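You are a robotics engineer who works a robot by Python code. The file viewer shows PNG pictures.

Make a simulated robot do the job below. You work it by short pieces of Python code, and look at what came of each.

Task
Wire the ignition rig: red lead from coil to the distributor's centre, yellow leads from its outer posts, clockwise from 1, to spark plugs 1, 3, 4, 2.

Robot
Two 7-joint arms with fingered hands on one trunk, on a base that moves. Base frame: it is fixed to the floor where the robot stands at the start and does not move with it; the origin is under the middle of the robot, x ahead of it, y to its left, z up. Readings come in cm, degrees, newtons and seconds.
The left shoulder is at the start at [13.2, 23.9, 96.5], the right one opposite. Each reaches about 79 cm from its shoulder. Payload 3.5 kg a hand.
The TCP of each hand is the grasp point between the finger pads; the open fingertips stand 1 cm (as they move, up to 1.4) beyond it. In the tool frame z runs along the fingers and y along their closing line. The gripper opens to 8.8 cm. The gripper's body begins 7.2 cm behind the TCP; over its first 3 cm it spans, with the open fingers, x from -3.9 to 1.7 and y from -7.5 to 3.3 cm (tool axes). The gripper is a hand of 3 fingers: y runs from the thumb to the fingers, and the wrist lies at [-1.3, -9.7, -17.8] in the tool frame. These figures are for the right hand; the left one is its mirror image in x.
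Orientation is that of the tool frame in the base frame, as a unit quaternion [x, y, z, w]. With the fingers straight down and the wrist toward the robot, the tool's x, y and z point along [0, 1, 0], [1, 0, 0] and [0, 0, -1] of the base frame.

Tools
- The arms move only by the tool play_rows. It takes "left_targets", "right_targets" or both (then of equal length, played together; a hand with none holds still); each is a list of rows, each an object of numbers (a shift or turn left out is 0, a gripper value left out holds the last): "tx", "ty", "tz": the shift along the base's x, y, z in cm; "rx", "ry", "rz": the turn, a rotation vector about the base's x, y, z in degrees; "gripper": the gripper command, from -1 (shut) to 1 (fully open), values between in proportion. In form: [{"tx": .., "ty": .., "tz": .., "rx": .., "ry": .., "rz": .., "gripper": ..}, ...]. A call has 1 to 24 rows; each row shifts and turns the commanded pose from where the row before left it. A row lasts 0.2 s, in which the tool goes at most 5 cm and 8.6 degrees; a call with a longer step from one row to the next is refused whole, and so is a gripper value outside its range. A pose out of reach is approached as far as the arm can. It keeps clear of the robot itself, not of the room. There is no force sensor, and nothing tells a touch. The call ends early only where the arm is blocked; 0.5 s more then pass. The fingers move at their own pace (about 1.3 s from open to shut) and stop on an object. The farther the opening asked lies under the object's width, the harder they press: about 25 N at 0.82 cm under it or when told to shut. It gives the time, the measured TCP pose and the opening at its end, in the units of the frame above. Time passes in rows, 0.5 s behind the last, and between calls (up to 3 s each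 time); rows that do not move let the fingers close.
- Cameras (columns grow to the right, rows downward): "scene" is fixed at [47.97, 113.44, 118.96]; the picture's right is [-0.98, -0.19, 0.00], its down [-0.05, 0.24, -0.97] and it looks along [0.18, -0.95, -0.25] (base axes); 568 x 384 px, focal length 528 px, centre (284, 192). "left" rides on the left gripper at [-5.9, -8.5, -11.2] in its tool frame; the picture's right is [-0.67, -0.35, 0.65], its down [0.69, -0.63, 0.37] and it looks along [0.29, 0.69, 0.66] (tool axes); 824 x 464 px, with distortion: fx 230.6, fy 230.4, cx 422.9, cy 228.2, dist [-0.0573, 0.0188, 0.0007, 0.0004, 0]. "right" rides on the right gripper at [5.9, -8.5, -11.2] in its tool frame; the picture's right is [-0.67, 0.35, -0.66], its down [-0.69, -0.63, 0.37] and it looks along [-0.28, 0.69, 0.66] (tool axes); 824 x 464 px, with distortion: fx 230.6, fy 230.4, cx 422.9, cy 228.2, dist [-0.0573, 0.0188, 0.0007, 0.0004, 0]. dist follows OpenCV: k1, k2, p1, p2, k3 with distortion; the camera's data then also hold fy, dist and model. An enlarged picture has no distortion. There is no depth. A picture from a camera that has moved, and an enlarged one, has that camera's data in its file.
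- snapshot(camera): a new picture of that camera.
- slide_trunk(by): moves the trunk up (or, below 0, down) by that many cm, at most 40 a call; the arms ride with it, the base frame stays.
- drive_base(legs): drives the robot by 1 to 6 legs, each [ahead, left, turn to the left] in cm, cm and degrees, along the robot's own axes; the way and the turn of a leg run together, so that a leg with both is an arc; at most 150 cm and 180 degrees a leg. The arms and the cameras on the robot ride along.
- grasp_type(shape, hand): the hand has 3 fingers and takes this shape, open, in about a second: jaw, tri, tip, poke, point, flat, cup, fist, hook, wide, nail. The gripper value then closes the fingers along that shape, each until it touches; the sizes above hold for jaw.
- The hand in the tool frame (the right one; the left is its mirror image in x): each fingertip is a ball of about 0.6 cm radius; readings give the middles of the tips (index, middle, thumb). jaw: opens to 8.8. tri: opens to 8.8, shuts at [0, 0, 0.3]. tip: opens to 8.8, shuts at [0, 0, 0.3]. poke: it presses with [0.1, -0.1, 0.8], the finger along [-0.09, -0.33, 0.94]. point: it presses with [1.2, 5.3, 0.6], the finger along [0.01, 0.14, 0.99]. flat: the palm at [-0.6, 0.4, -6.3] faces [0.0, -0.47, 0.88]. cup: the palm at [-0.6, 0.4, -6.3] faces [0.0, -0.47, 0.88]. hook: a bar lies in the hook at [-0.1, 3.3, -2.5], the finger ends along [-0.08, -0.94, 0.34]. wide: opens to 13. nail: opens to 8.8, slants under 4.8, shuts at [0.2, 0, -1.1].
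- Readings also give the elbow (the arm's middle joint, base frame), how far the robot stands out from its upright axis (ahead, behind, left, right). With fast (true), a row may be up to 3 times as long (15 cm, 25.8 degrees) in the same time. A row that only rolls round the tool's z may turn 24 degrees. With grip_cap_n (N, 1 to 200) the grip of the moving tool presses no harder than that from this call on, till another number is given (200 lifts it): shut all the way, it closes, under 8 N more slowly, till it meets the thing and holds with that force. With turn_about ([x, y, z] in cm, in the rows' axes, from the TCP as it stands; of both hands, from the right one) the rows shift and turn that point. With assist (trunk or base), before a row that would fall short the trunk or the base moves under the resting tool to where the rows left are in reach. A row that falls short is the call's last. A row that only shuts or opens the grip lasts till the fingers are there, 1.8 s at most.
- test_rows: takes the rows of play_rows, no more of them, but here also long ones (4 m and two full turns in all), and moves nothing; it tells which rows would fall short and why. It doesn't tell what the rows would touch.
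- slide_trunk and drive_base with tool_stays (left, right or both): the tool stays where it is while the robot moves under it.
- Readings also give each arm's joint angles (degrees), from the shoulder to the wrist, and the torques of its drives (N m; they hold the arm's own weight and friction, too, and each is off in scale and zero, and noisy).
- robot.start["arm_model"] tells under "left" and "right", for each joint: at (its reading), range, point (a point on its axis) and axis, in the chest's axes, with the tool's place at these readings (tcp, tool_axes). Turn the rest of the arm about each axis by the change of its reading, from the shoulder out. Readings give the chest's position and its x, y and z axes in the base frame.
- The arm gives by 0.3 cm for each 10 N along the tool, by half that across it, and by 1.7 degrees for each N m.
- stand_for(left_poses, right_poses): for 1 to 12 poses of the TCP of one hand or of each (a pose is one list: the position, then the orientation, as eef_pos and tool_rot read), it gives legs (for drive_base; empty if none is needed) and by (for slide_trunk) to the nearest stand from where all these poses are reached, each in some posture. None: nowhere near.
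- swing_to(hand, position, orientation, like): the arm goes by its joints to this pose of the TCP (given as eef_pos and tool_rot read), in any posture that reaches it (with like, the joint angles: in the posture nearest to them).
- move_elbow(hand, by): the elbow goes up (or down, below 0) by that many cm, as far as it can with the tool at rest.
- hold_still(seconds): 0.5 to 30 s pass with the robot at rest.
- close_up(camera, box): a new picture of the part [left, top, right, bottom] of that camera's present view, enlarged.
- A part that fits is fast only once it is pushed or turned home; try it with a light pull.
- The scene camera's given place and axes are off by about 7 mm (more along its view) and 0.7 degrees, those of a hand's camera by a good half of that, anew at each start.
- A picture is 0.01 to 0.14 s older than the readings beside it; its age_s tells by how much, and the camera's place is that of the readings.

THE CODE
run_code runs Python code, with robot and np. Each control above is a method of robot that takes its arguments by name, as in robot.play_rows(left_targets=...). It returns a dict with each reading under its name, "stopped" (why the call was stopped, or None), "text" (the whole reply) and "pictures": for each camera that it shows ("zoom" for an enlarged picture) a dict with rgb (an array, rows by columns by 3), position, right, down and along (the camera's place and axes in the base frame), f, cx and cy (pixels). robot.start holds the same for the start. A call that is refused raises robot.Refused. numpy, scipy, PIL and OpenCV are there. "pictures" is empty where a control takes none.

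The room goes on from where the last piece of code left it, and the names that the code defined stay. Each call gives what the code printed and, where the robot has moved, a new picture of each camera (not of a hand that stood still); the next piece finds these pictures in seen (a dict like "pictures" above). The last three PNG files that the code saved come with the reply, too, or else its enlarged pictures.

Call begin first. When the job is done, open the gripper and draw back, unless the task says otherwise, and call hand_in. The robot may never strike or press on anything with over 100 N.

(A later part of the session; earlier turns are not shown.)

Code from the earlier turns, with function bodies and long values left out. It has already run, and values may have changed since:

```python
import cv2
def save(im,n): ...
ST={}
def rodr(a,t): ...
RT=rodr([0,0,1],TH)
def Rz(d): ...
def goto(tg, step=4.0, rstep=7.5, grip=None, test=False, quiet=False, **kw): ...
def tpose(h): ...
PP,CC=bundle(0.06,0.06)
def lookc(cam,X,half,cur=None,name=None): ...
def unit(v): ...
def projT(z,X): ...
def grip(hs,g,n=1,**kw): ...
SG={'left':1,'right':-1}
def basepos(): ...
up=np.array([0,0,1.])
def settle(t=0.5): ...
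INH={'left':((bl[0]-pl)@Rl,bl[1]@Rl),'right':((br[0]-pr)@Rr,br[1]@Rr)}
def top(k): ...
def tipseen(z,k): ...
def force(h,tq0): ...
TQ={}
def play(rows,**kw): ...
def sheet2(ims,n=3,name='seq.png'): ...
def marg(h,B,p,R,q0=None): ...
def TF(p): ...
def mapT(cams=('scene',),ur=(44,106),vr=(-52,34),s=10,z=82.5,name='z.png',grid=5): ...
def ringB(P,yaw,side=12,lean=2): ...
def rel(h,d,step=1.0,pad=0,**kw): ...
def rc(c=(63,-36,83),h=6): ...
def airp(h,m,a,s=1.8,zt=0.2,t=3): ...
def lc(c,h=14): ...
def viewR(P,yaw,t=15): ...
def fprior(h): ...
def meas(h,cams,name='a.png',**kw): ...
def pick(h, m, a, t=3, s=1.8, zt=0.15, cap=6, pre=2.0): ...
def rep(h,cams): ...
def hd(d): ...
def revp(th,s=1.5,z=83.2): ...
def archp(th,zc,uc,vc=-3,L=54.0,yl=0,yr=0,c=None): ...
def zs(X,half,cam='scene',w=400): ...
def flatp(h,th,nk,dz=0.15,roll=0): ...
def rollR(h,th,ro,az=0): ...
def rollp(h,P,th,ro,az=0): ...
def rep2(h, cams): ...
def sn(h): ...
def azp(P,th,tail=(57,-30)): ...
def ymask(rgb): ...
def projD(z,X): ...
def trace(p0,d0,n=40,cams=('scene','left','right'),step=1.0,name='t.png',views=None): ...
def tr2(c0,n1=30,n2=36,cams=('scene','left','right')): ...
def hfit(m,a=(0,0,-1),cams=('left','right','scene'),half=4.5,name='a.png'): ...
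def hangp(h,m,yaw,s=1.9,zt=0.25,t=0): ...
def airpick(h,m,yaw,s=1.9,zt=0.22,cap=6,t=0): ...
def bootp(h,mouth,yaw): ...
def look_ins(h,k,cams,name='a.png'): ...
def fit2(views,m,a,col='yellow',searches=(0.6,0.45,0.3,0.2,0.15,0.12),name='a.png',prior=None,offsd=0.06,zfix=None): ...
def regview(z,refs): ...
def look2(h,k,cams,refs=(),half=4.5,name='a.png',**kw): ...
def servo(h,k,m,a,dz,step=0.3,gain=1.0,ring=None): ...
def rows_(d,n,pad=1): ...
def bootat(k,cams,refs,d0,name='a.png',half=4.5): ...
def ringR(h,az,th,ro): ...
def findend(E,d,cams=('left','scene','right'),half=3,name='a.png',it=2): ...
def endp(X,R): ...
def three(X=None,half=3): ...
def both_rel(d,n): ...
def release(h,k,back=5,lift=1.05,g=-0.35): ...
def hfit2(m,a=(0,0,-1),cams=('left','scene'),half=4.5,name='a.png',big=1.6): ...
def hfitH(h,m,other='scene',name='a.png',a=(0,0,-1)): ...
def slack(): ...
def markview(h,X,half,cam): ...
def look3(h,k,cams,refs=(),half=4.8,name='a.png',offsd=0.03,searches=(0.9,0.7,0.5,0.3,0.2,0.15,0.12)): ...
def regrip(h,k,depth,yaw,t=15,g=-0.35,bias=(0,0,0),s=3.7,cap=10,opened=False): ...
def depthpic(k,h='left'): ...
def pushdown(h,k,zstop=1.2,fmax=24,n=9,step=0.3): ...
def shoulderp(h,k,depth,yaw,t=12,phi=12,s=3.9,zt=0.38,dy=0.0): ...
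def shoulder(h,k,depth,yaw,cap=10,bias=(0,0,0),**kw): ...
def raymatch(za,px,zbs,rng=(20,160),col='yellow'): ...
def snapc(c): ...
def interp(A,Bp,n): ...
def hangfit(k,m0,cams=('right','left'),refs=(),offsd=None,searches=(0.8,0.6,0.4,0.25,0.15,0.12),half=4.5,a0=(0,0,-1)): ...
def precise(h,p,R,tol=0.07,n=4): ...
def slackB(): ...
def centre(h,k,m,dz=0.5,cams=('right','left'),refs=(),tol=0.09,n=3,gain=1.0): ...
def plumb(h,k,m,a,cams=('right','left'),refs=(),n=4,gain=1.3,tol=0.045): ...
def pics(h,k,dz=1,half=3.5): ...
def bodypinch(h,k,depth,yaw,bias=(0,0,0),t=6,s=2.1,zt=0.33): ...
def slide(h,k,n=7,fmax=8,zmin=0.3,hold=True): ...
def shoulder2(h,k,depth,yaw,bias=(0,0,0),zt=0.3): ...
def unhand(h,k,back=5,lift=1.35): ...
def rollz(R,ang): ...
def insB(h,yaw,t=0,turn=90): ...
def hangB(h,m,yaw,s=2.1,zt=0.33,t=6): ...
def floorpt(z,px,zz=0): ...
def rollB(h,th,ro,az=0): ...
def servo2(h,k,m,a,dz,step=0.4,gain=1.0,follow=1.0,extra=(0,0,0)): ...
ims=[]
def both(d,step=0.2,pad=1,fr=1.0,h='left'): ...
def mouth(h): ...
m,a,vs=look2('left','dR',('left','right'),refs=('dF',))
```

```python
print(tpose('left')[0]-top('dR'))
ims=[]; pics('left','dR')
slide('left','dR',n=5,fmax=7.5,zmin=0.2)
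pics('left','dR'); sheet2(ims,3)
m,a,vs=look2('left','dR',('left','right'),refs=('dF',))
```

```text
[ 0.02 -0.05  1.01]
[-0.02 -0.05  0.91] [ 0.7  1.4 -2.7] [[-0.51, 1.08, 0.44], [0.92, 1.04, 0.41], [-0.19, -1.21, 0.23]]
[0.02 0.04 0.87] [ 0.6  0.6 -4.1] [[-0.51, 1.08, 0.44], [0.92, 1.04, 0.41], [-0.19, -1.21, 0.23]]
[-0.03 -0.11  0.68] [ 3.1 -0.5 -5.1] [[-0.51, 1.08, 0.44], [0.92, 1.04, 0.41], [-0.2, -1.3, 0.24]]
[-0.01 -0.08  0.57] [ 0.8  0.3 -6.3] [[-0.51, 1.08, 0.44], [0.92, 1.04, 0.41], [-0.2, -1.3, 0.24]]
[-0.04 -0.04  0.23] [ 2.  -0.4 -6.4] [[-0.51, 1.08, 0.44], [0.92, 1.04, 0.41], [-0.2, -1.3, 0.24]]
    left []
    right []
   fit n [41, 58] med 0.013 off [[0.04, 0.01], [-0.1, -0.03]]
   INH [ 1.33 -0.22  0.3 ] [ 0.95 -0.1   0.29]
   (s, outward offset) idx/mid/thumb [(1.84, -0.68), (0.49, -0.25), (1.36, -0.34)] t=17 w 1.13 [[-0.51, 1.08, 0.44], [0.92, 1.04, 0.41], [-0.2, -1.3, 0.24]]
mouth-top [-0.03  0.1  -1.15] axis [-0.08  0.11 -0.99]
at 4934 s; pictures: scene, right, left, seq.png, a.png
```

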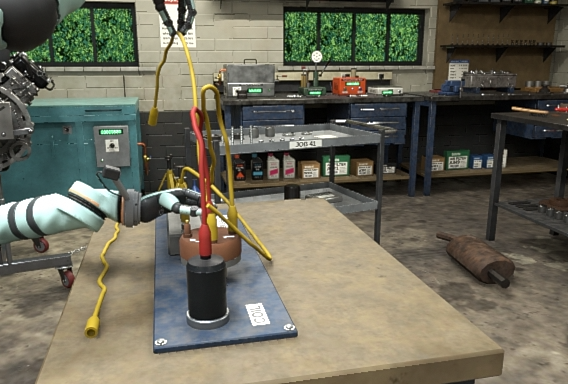

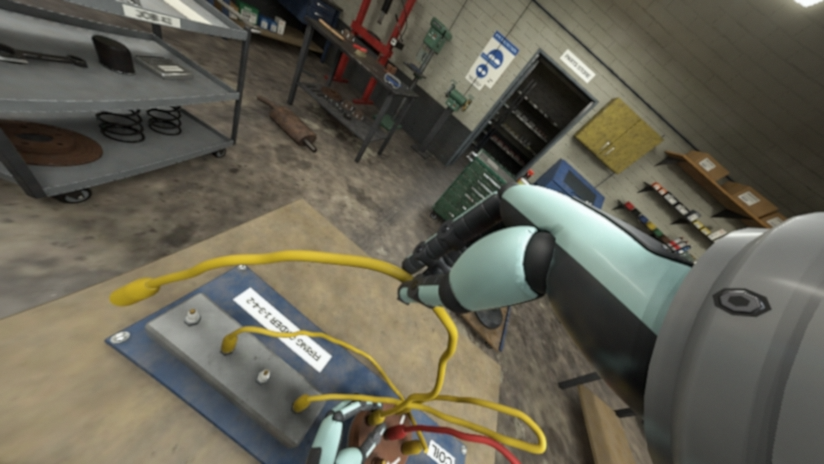

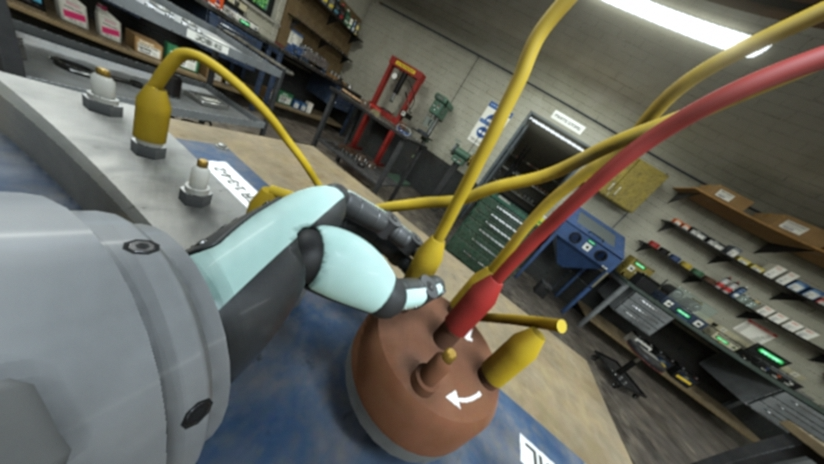

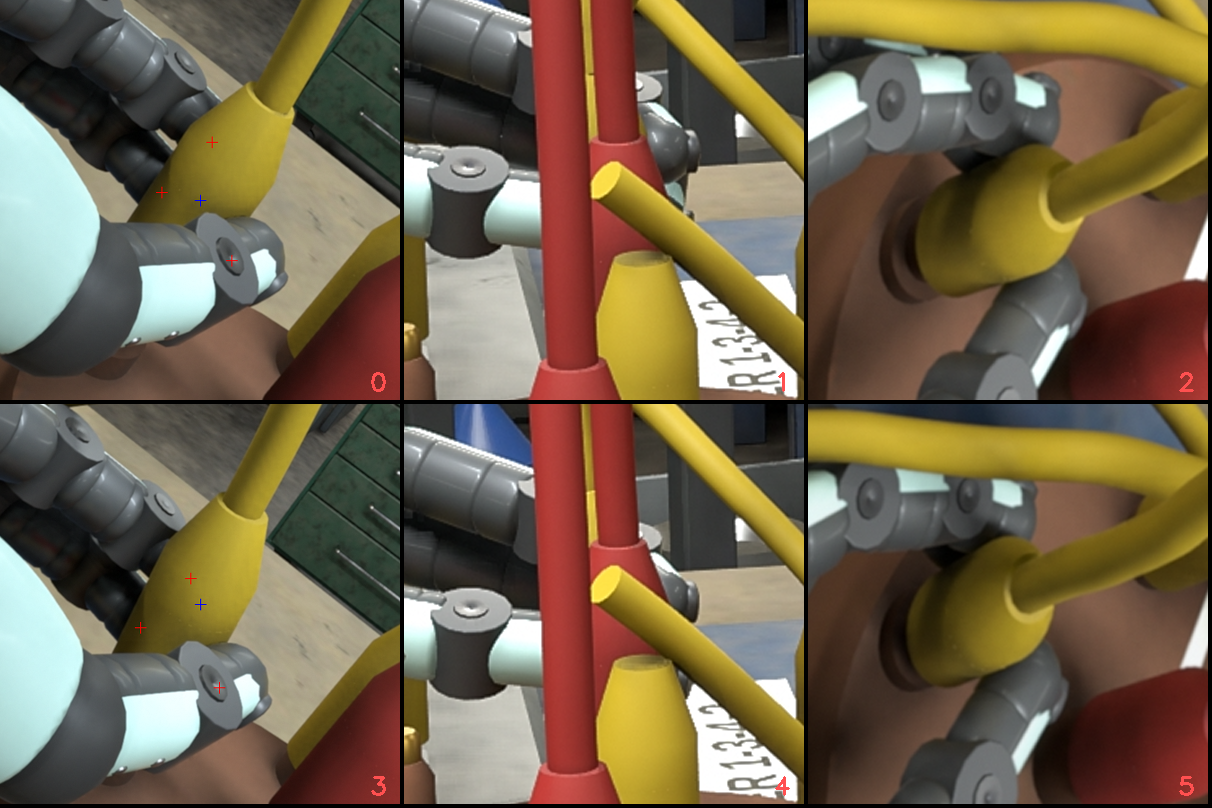

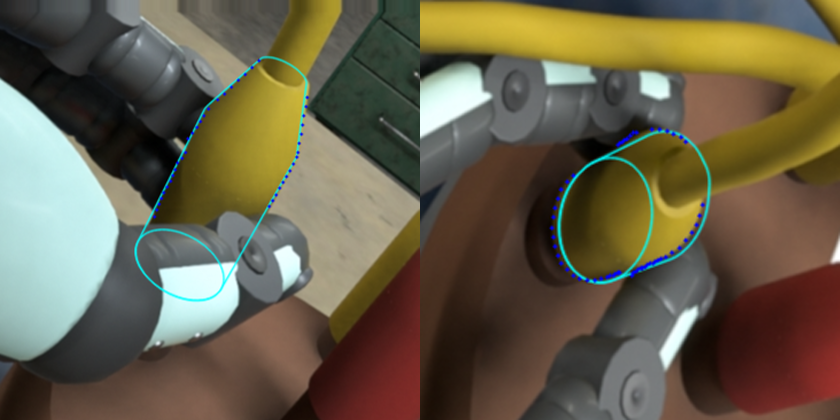

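```python
rel('left',[0,0,0.45],step=0.2,pad=1); grip('left',-0.6,2); grip('left',-0.42,2)
p,R=hangB('left',top('dR')+[0.05,0.05,-1.1],52,s=2.1,zt=0.33,t=6)
goto({'left':(p,R)},step=0.3,rstep=1.5,quiet=True)
rel('right',[-0.6,0.6,0.3],step=0.2,pad=4)
m,a=hangfit('dR',top('dR')-1.1*up,cams=('left','right'),refs=('dF',),a0=(-0.03,0.04,-1))
```

```text
left []
    right []
   fit n [44, 78] med 0.010 off [[-0.0, -0.0], [0.08, 0.35]]
mouth-top [-0.12  0.02 -1.37] axis [-0.08  0.11 -0.99]
at 4940 s; pictures: scene, right, left, a.png
```

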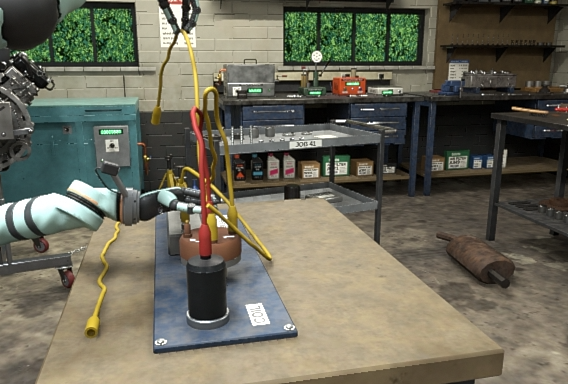

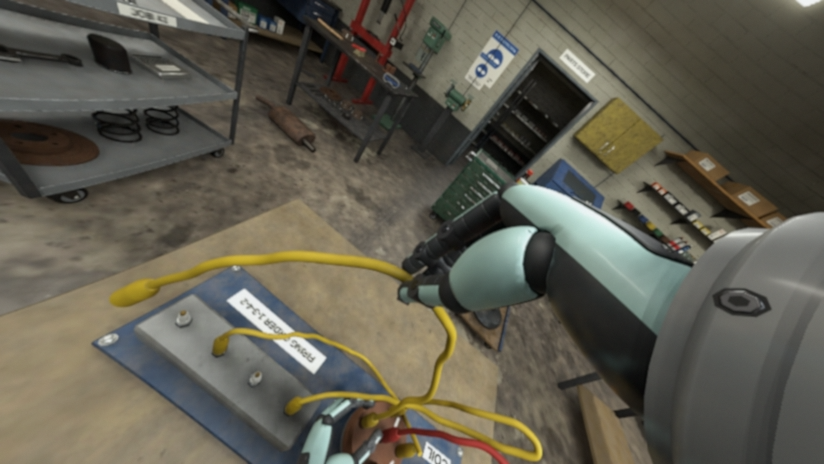

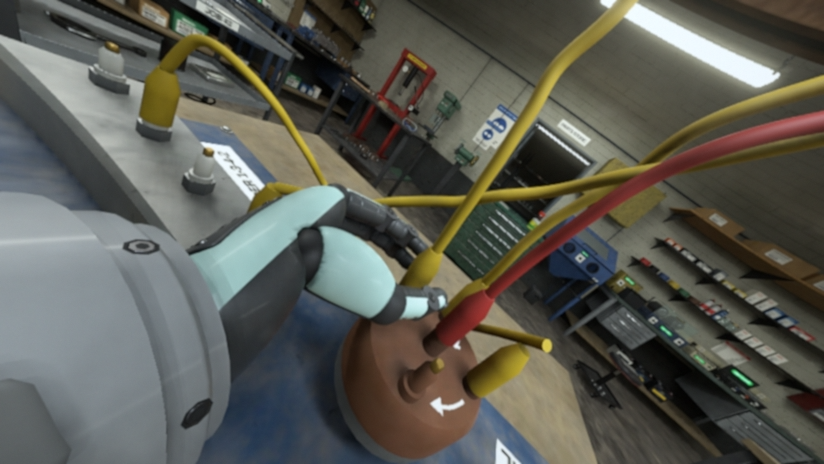

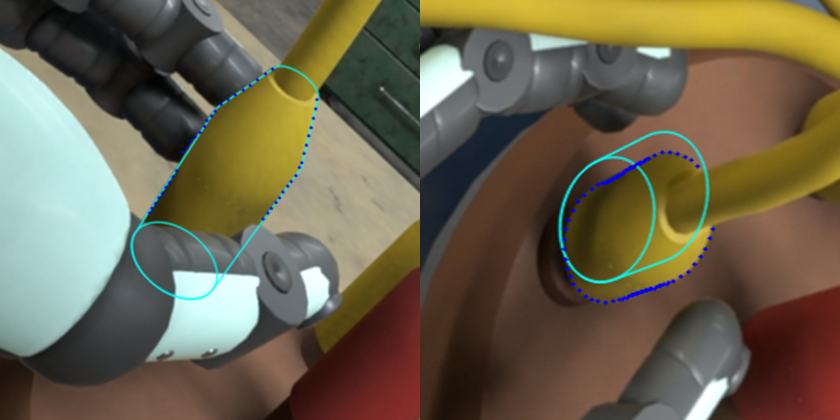

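```python
mm=top('dR')+[0.03,0.06,-1.2]; lean=-2.1*np.array([a[0],a[1],0])
p,R=hangB('left',mm,52,s=2.1,zt=0.36,t=4)
precise('left',p+lean,R)
grip('left',-0.5,1,grip_cap_n=6); grip('left',-1,3); print(ST['left_fingertips'])
rel('left',-1.2*lean,step=0.1,pad=3); TQ['left']=np.array(ST['left_joint torques']); print(tpose('left')[0]-top('dR'))
pp,RR=tpose('left'); INH['left']=((mm-pp)@RR,-up@RR)
m,a,vs=look2('left','dR',('left','right'),refs=('dF',))
```

```text
err [ 0.01  0.15 -0.02]
[[-0.42, 1.35, 0.4], [1.05, 1.32, 0.42], [-0.06, -1.17, 0.2]]
[ 0.33 -0.03  0.93]
    left []
    right []
   fit n [35, 65] med 0.016 off [[0.0, -0.01], [0.01, 0.08]]
   INH [2.2  0.02 0.54] [0.99 0.01 0.16]
   (s, outward offset) idx/mid/thumb [(2.6, -0.28), (1.15, -0.07), (2.08, 0.03)] t=9 w 1.28 [[-0.42, 1.35, 0.4], [1.05, 1.32, 0.42], [0.16, -1.24, 0.18]]
mouth-top [ 0.03  0.18 -1.31] axis [-0.07  0.05 -1.  ]
at 4948 s; pictures: scene, left, a.png
```

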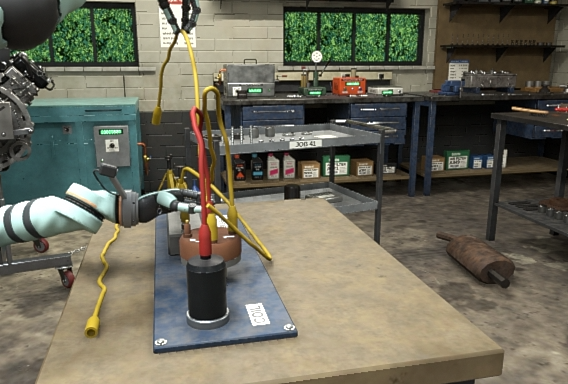

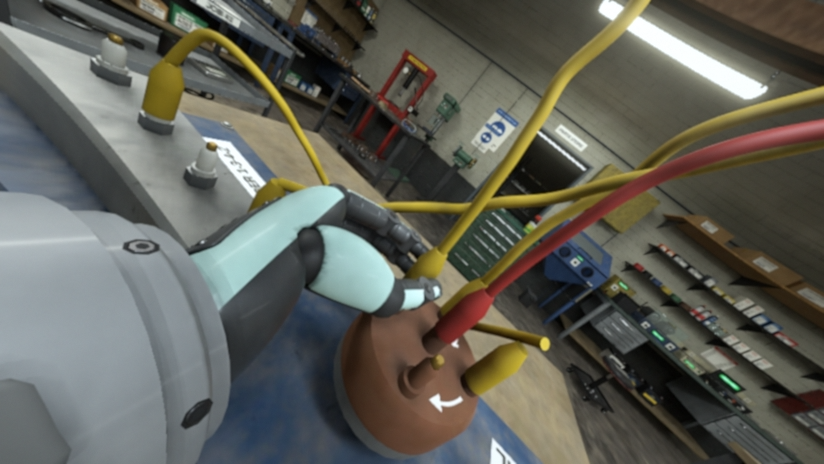

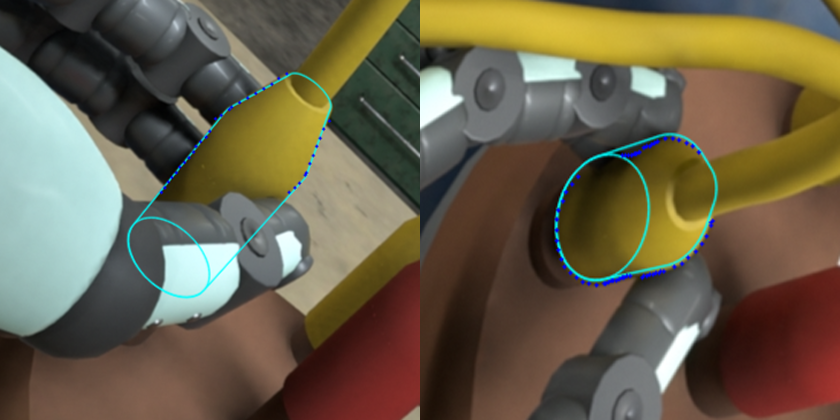

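```python
rel('left',[-0.17,0.1,0],step=0.1,pad=3); print(tpose('left')[0]-top('dR'))
slide('left','dR',n=4,fmax=7.5,zmin=0.3)
m,a,vs=look2('left','dR',('left','right'),refs=('dF',))
ims=[]; pics('left','dR'); sheet2(ims,3)
```

```text
[ 0.23 -0.07  0.95]
[ 0.24 -0.    0.96] [ 0.7  0.  -4.5] [[-0.42, 1.35, 0.4], [1.05, 1.32, 0.42], [0.01, -1.2, 0.15]]
[ 0.24 -0.08  0.69] [ 2.2 -0.3 -5. ] [[-0.42, 1.35, 0.4], [1.05, 1.32, 0.42], [0.01, -1.2, 0.15]]
[ 0.21 -0.02  0.65] [ 1.9 -0.6 -4.8] [[-0.42, 1.35, 0.4], [1.05, 1.32, 0.42], [-0.17, -1.18, 0.21]]
[0.21 0.06 0.38] [ 1.6  0.1 -6.9] [[-0.42, 1.35, 0.4], [1.05, 1.32, 0.42], [-0.17, -1.18, 0.21]]
    left []
    right []
   fit n [36, 79] med 0.019 off [[0.01, -0.01], [-0.0, 0.05]]
   INH [1.99 0.07 0.32] [ 1.   -0.01  0.05]
   (s, outward offset) idx/mid/thumb [(2.42, -0.2), (0.95, -0.15), (2.14, 0.0)] t=3 w 1.29 [[-0.42, 1.35, 0.4], [1.05, 1.32, 0.42], [-0.17, -1.18, 0.21]]
mouth-top [ 0.03  0.11 -1.63] axis [ 0.03 -0.   -1.  ]
at 4954 s; pictures: scene, right, left, a.png, seq.png
```

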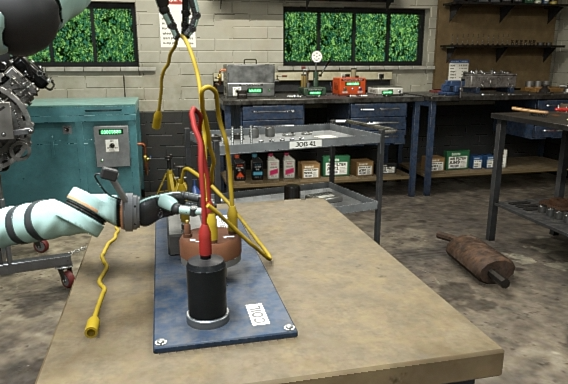

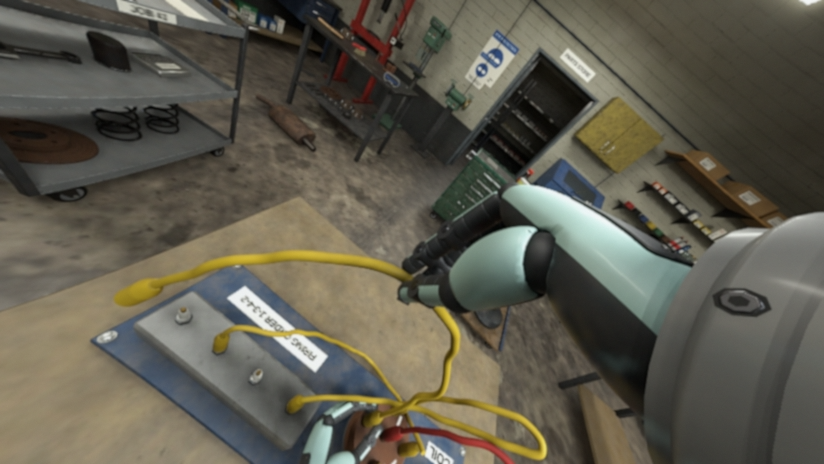

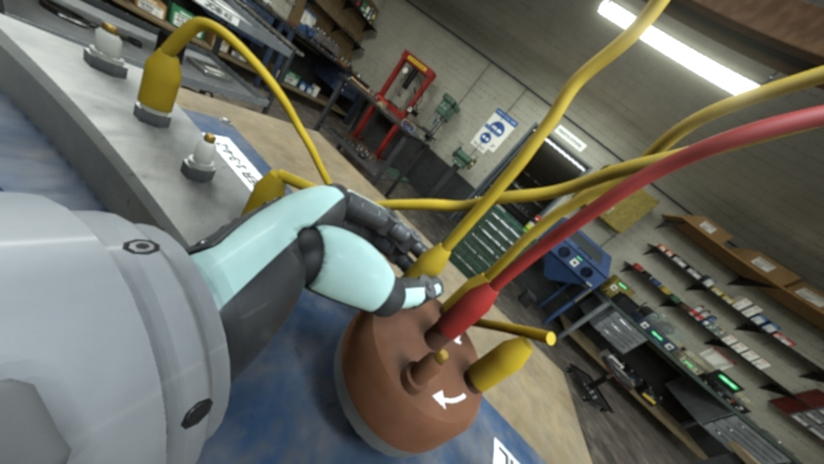

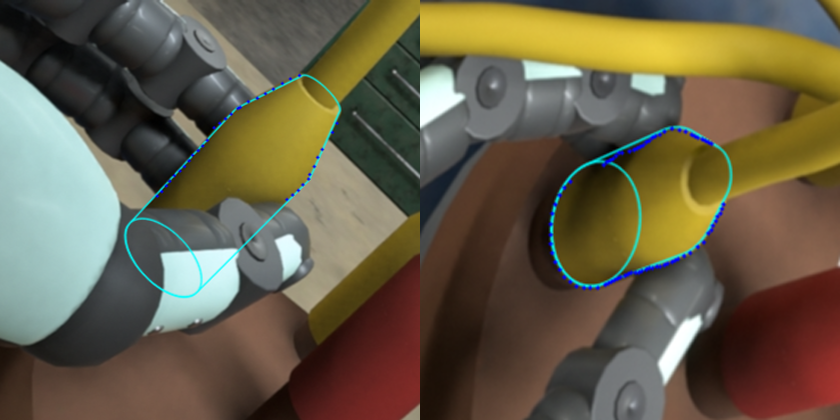

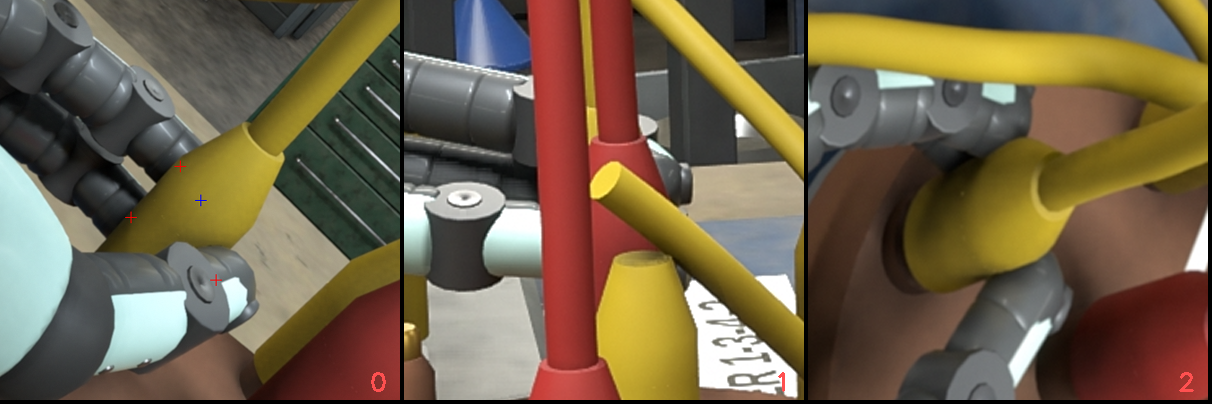

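```python
def shoulderpB(h,k,depth,yaw,t=12,phi=12,s=3.9,zt=0.3):
    R=insB(h,yaw,t)@Rz(-SG[h]*phi); mid=np.array([-SG[h]*0.25,0,zt]); return top(k)+(s-depth)*up-R@mid,R
def shoulderB(h,k,depth,yaw,bias=(0,0,0),zt=0.3):
    rel(h,[0,0,0.45],step=0.2,pad=1); grip(h,-0.6,2); grip(h,-0.45,2)
    p,R=shoulderpB(h,k,depth,yaw,zt=zt); precise(h,p+np.array(bias),R,tol=0.08)
    grip(h,-0.55,1,grip_cap_n=10); grip(h,-1,3); print(np.round(tpose(h)[0]-top(k),2),ST[h+'_fingertips']); TQ[h]=np.array(ST[h+'_joint torques'])
shoulderB('left','dR',1.58,52,bias=(0.02,0.1,0))
ims=[]; pics('left','dR')
tp=np.array(ST['left_fingertips'])
if tp[0,1]-tp[2,1]>1.45:
    rel('right',[0,0,-0.6],step=0.2)
    pushdown('left','dR',zstop=1.2,fmax=19,n=7)
    pics('left','dR')
sheet2(ims,3)
```

```text
err [ 0.   -0.02 -0.05]
[ 0.35 -0.12  2.13] [[-0.44, 0.78, 0.41], [1.0, 1.46, 0.32], [-0.02, -1.1, 0.36]]
[ 0.2  -0.17  1.99] [-3.5  1.9 -4.5] [[-0.52, 0.76, 0.41], [0.9, 1.39, 0.31], [-0.08, -1.06, 0.29]]
[ 0.15 -0.23  2.  ] [-2.5  1.6 -7.6] [[-0.52, 0.76, 0.41], [0.9, 1.39, 0.31], [-0.08, -1.06, 0.29]]
[ 0.34 -0.18  1.61] [  0.9   1.3 -11.3] [[-0.52, 0.76, 0.41], [0.9, 1.39, 0.31], [-0.08, -1.06, 0.29]]
[ 0.33 -0.21  1.18] [ 1.6  3.1 -9.8] [[-0.52, 0.76, 0.41], [0.9, 1.39, 0.31], [-0.13, -1.12, 0.36]]
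at 4967 s; pictures: scene, right, left, seq.png
```

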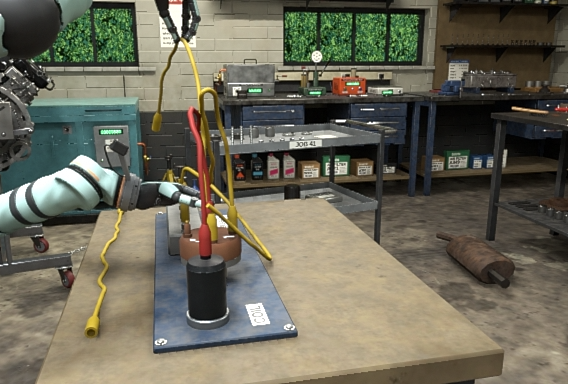

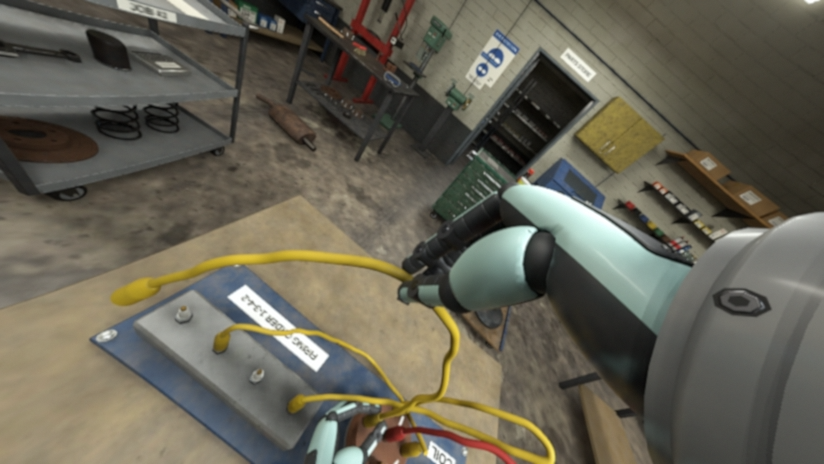

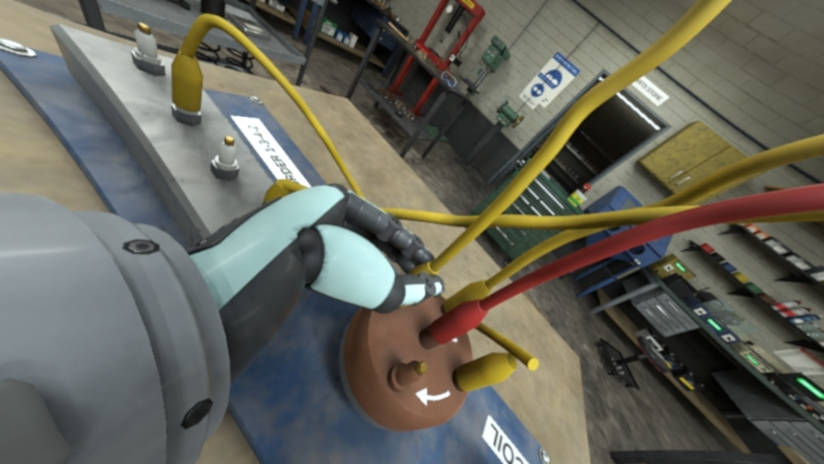

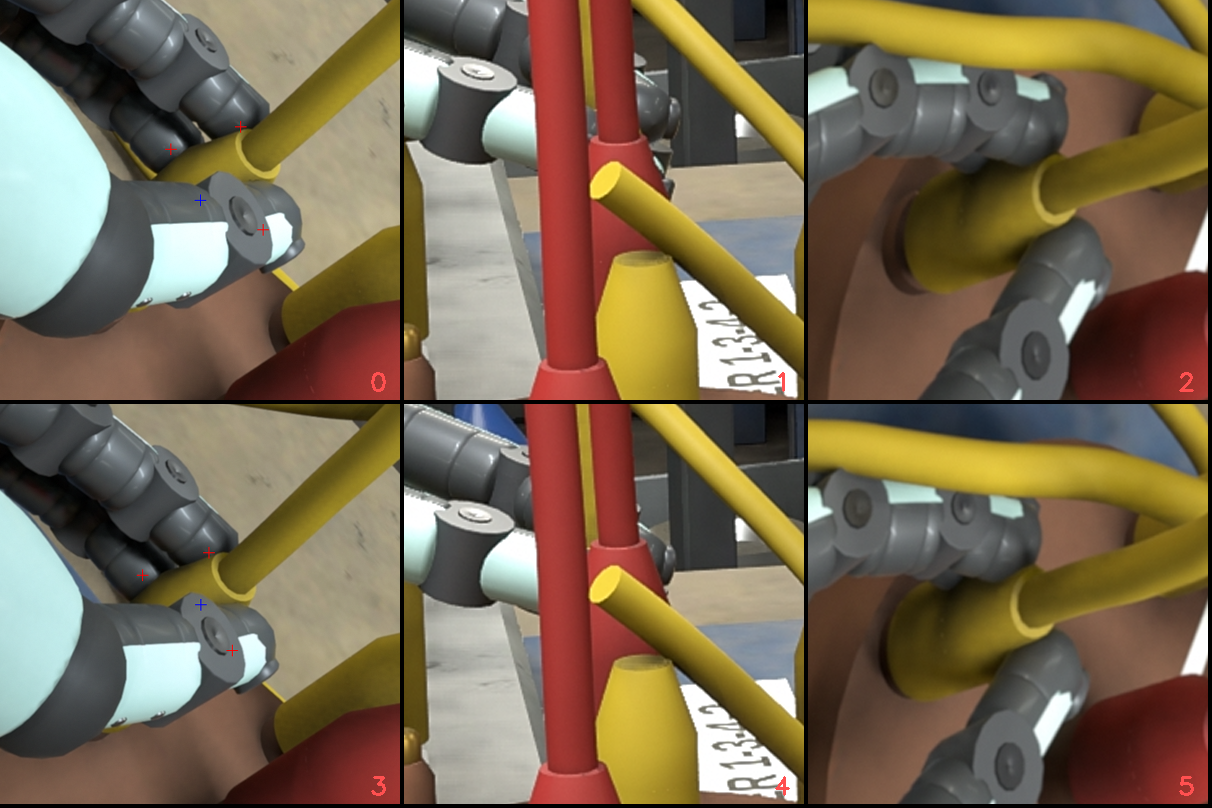

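```python
pushdown('left','dR',zstop=0.95,fmax=15,n=2)
unhand('left','dR',back=7,lift=1.2)
m,a=hangfit('dR',top('dR')-2.2*up,cams=('left','right'),refs=('dF',),offsd=[0.02,0.15])
```

```text
[ 0.43 -0.15  1.01] [ -0.5   2.7 -15.2] [[-0.52, 0.76, 0.41], [0.9, 1.39, 0.31], [-0.13, -1.12, 0.36]]
[ 0.28 -0.32  1.78] [-2.6  2.   5.4]
    left []
    right []
   fit n [78, 86] med 0.006 off [[0.0, 0.0], [0.01, -0.01]]
mouth-top [ 0.13  0.02 -2.12] axis [ 0.01 -0.01 -1.  ]
at 4976 s; pictures: scene, left, a.png
```

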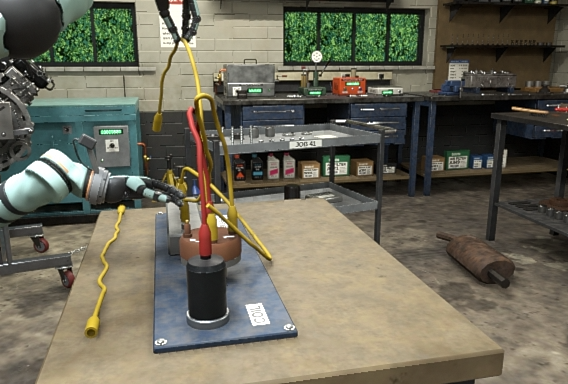

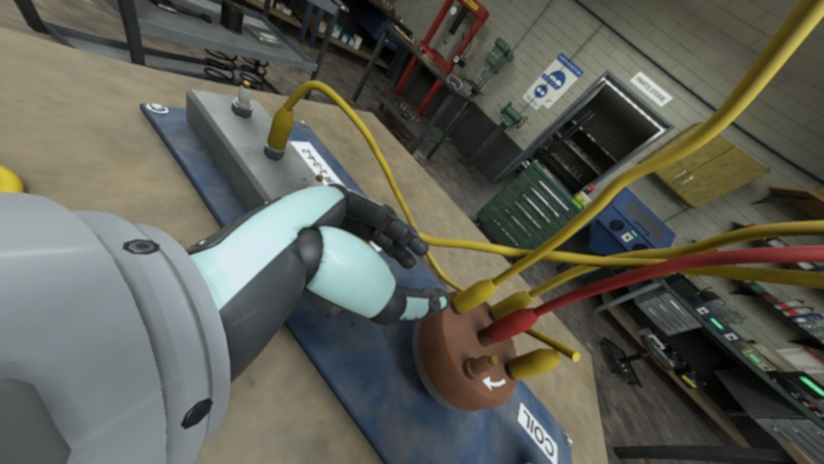

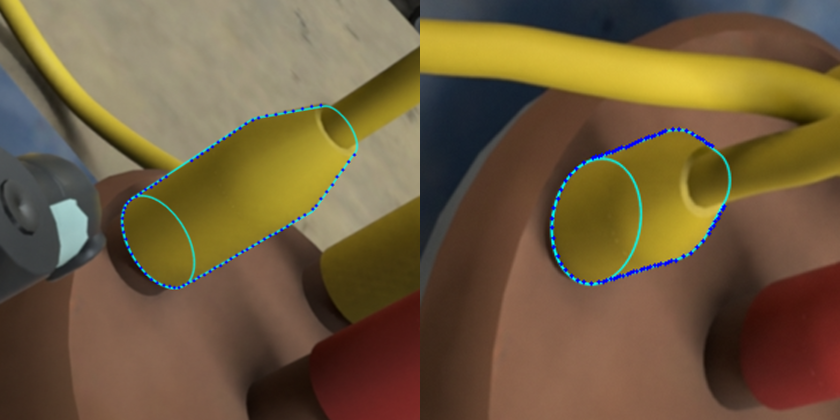

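```python
NDR=top('dR')+[0,0,2.03]
pH,RH=tpose('right'); print(pH,np.round(ST['right_joint angles']),np.linalg.norm(pH-NDR))
goto({'left':(np.array([99,-19,97.]),insB('left',62,6))},step=1.5)
B_=basepos()
for th in (-15,-30,-45):
    for ro in (12,30,50):
        print(th,ro,marg('right',B_,np.array([86,-12,115.]),rollB('right',th,ro,5),ST['right_joint angles']))
```

```text
[ 84.49 -14.47 122.53] [ 103.   14.  -41.   64.   74. -108.   98.] 29.946056847696234
left at [ 98.83 -18.92  97.14] err [-0.17  0.08  0.14] rot err 0.30 q [ -0.  19. -22. 131. -21. -51. 145.] elb [144. -28.  88.] w 2.44
-15 12 ([117, 15, -81, 62, 95, -108, 103], np.float64(0.0), 38)
-15 30 ([112, 19, -80, 80, 75, -112, 115], np.float64(0.0), 42)
-15 50 ([70, -2, -39, 89, 0, -105, 73], np.float64(0.0), 21)
-30 12 ([119, 6, -83, 49, 96, -116, 94], np.float64(0.0), 29)
-30 30 ([117, 14, -87, 73, 80, -113, 105], np.float64(0.0), 37)
-30 50 ([73, 0, -42, 87, 4, -107, 63], np.float64(0.0), 23)
-45 12 ([118, -6, -80, 33, 87, -121, 80], np.float64(0.0), 17)
-45 30 ([119, 8, -90, 66, 82, -116, 94], np.float64(0.0), 31)
-45 50 ([77, 2, -48, 85, 10, -111, 56], np.float64(0.0), 25)
at 4979 s; pictures: scene, left
```

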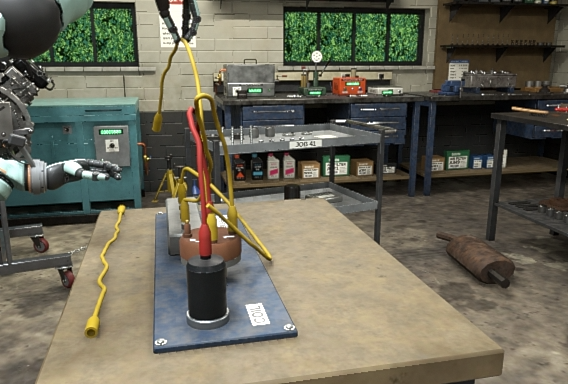

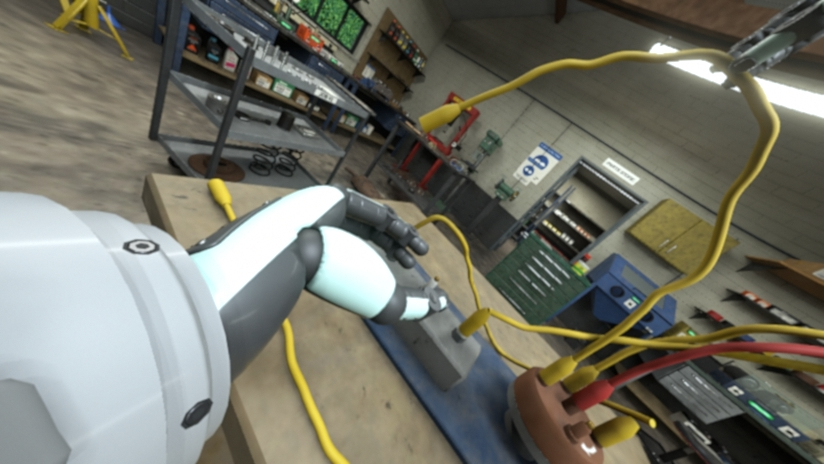

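```python
ims=[]
for P,th,ro in [([85,-11.5,120.],-8,16),([85,-10.5,119.],-28,20)]:
    goto({'right':(np.array(P),rollB('right',th,ro,5))},step=0.6,rstep=2.5); robot.hold_still(seconds=1); print(ST['right_fingertips'],np.linalg.norm(tpose('right')[0]-NDR).round(1))
    sn('right'); zs([86,-14,107],16,'scene'); zs([86,-14,107],16,'left')
sheet2(ims,3)
```

```text
right at [ 85.01 -11.35 120.15] err [0.01 0.15 0.15] rot err 0.35 q [ 106.   13.  -50.   66.   77. -125.  102.] elb [105.  15. 124.] w 0.04
[[0.67, 0.5, 0.33], [-0.83, 0.61, 0.55], [-0.04, -1.15, 0.41]] 26.7
right at [ 84.99 -10.63 119.04] err [-0.01 -0.13  0.04] rot err 0.53 q [ 107.   10.  -57.   63.   74. -131.   94.] elb [106.  13. 124.] w 0.04
[[0.67, 0.5, 0.33], [-0.83, 0.61, 0.55], [-0.04, -1.15, 0.41]] 25.4
at 4988 s; pictures: scene, right, seq.png
```

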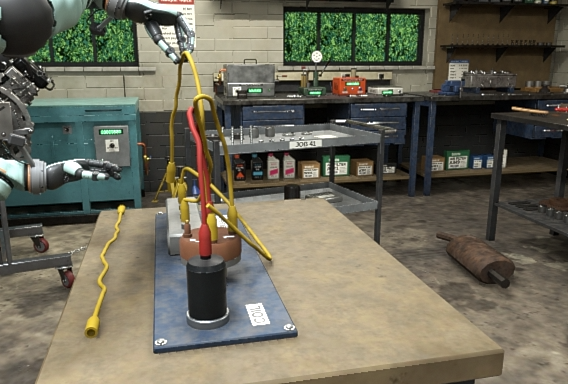

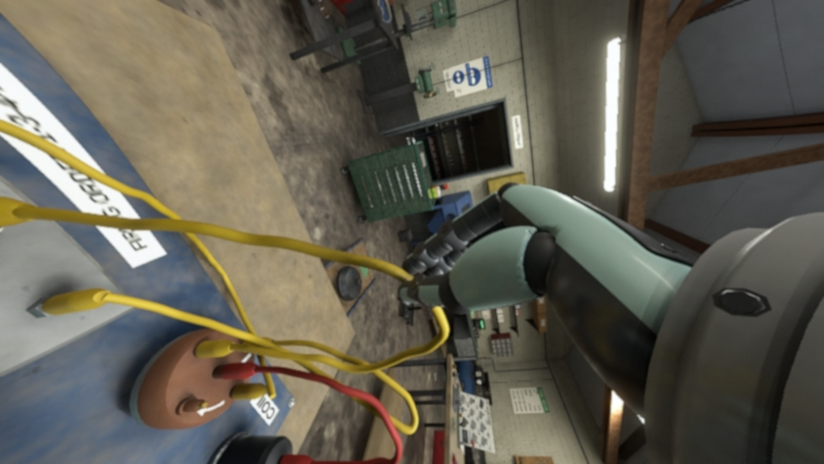

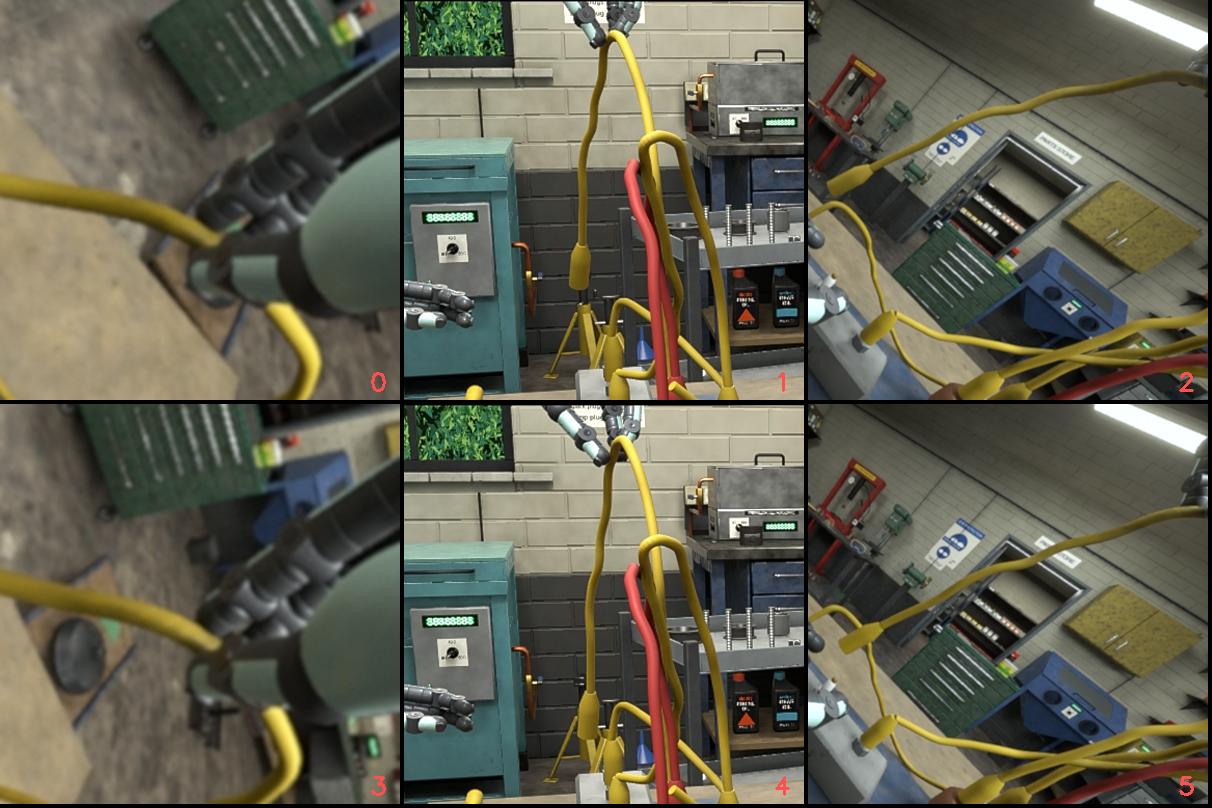

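```python
zsn,zl=snapc('scene'),snapc('left')
z1=lookc('left',np.array([87.5,-21,97.]),5); z2=lookc('scene',np.array([87.5,-21,97.]),5); save(np.vstack([z1['rgb'][:,130:698],z2['rgb']]),'b.png')
m,a=hfit2([87.5,-21,95.0],a=(0.02,-0.2,-1),cams=('left','scene'),half=5,big=2.0)
```

```text
fit n [64, 52] med 0.020 off [[-0.09, 0.04], [0.06, -0.12]]
mouth [ 87.83 -20.89  94.79] axis [ 0.1  -0.28 -0.96]
at 4988 s; pictures: b.png, a.png
```

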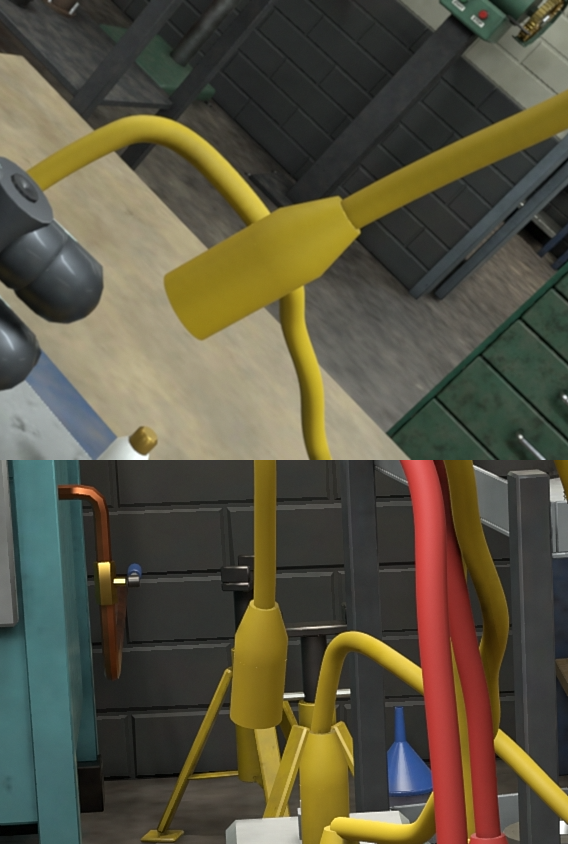

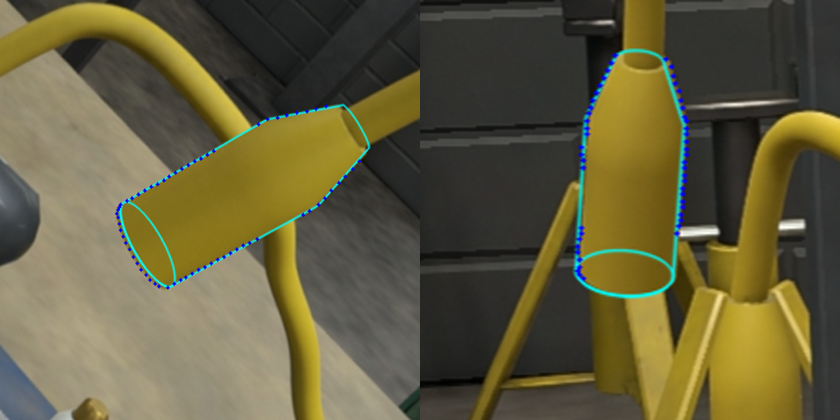

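```python
goto({'right':(np.array([84.2,-12.5,118.]),rollB('right',-44,20,5))},step=0.5,rstep=2); robot.hold_still(seconds=1.5); print(ST['right_fingertips'],np.linalg.norm(tpose('right')[0]-NDR).round(1))
p,R=hangB('left',top('p2'),65)
goto({'left':(p-8*R[:,2]+[0,0,1.5],R)},step=1); settle()
m,a=hfit2([86.8,-20,93.2],a=(0.08,-0.2,-1),cams=('left','scene'),half=5,big=2.0)
ims=[]; sn('right'); zs(top('p2')+3*up,5,'left'); zs(top('p2')+3*up,5,'scene'); sheet2(ims,3)
```

```text
right at [ 84.16 -12.41 117.95] err [-0.04  0.09 -0.05] rot err 0.35 q [ 113.   -2.  -64.   42.   67. -123.   77.] elb [109.   7. 124.] w 0.04
[[0.67, 0.5, 0.33], [-0.83, 0.61, 0.55], [-0.04, -1.15, 0.41]] 24.9
left at [ 93.2  -23.62  95.23] err [ 0.23 -0.12 -0.03] rot err 0.45 q [  7.  21. -17. 118. -20. -45. 147.] elb [140. -30.  88.] w 2.44
   fit n [66, 21] med 0.032 off [[0.03, 0.22], [-0.7, -0.04]]
mouth [ 87.15 -19.67  92.66] axis [ 0.01 -0.19 -0.98]
at 4994 s; pictures: scene, right, left, a.png, seq.png
```

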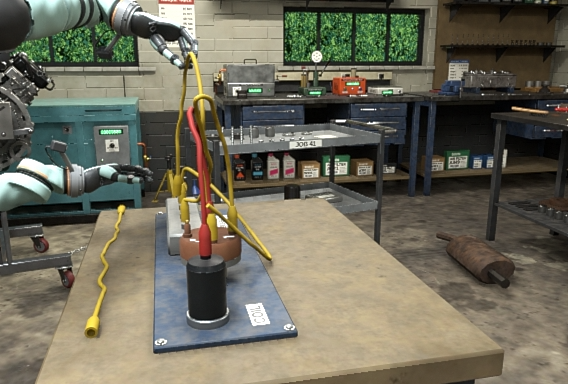

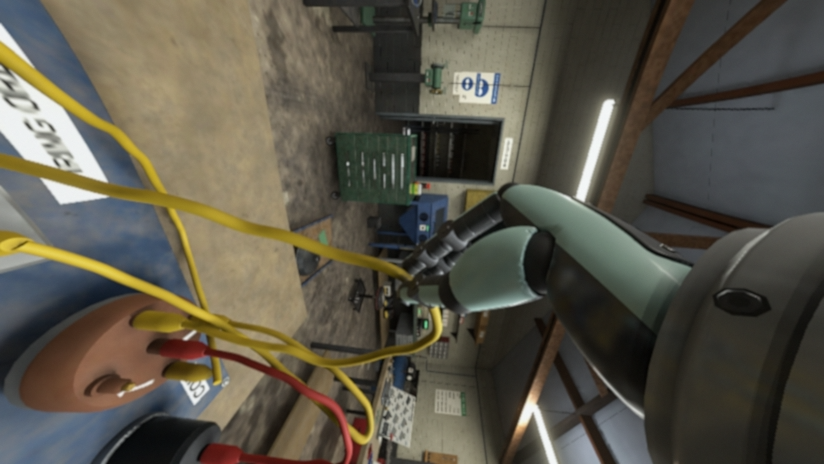

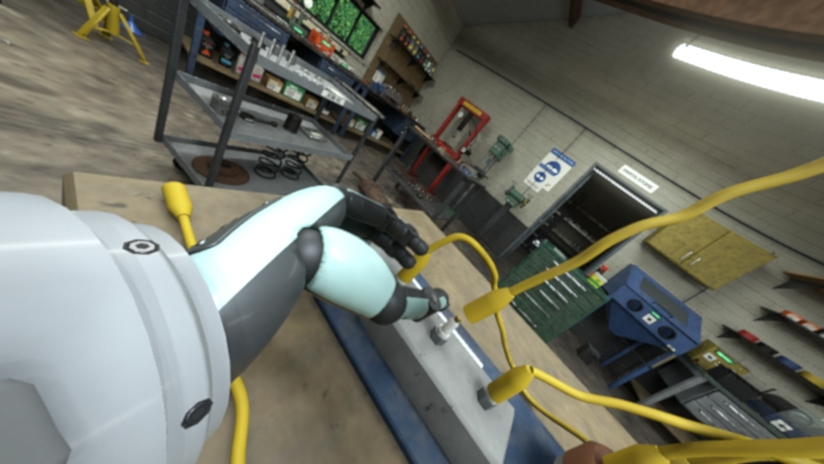

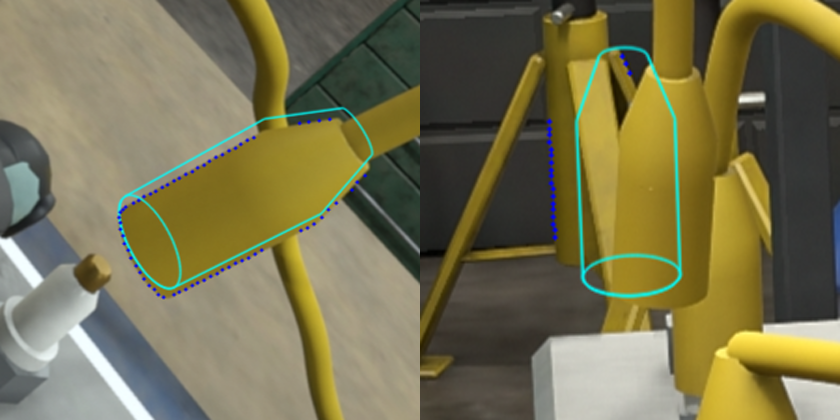

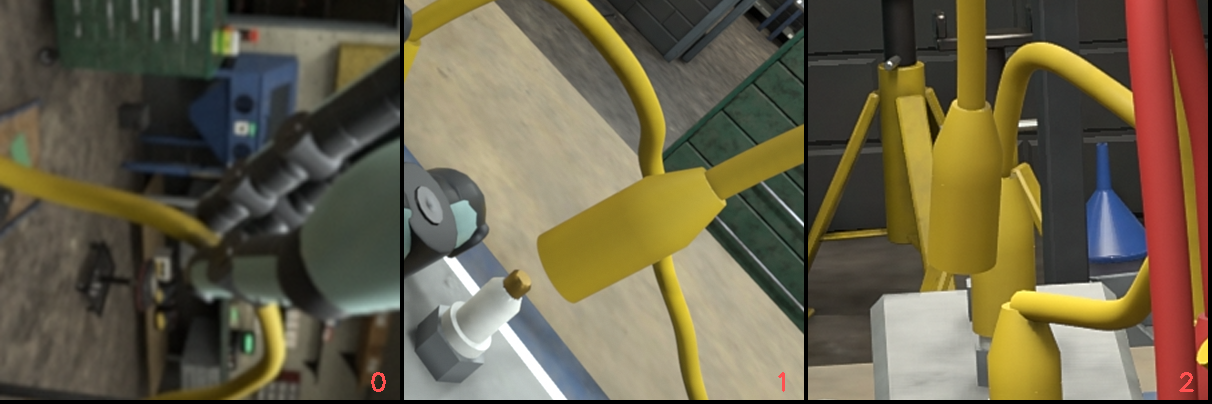

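```python
pA_,RA_=tpose('left'); pB_,RB_=np.array([92.5,-30,95.5]),insB('left',30,8)
def stereo(h,k,m0,a0,poses,refs,searches=(0.9,0.7,0.5,0.3,0.2,0.15,0.12)):
    if np.linalg.norm(tpose(h)[0]-poses[0][0])>np.linalg.norm(tpose(h)[0]-poses[1][0]): poses=poses[::-1]
    vs=[]
    for P in poses:
        goto({h:P},step=2,rstep=6,quiet=True); settle(); vs.append(regview(lookc(h,np.array(m0)+0.5*up,4.5),refs))
    m,a=fit2(vs,np.array(m0,float),unit(a0),searches=searches,offsd=0.03); print('mouth-top',np.round(m-top(k),2),'axis',np.round(a,3)); return m,a
print(marg('left',basepos(),pB_,RB_,ST['left_joint angles']),marg('left',basepos(),np.array([96,-14,96.]),insB('left',85,8),ST['left_joint angles']))
m,a=stereo('left','p2',[86.55,-19.6,92.5],(0.05,-0.19,-1),[(pA_,RA_),(np.array([94.,-32,96.]),insB('left',25,10))],('p2',))
```

```text
([30, 72, -48, 99, 65, 17, 81], np.float64(0.0), 45) ([-1, -18, -25, 114, -63, -55, 150], np.float64(0.0), 5)
    left [('p2', [0.09, 0.12, -0.15])]
    left [('p2', [0.22, 0.2, -0.07])]
   fit n [70, 63] med 0.011 off [[-0.0, -0.0], [0.01, 0.01]]
mouth-top [1.08 0.33 1.57] axis [ 0.1  -0.2  -0.97]
at 4997 s; pictures: scene, left, a.png
```

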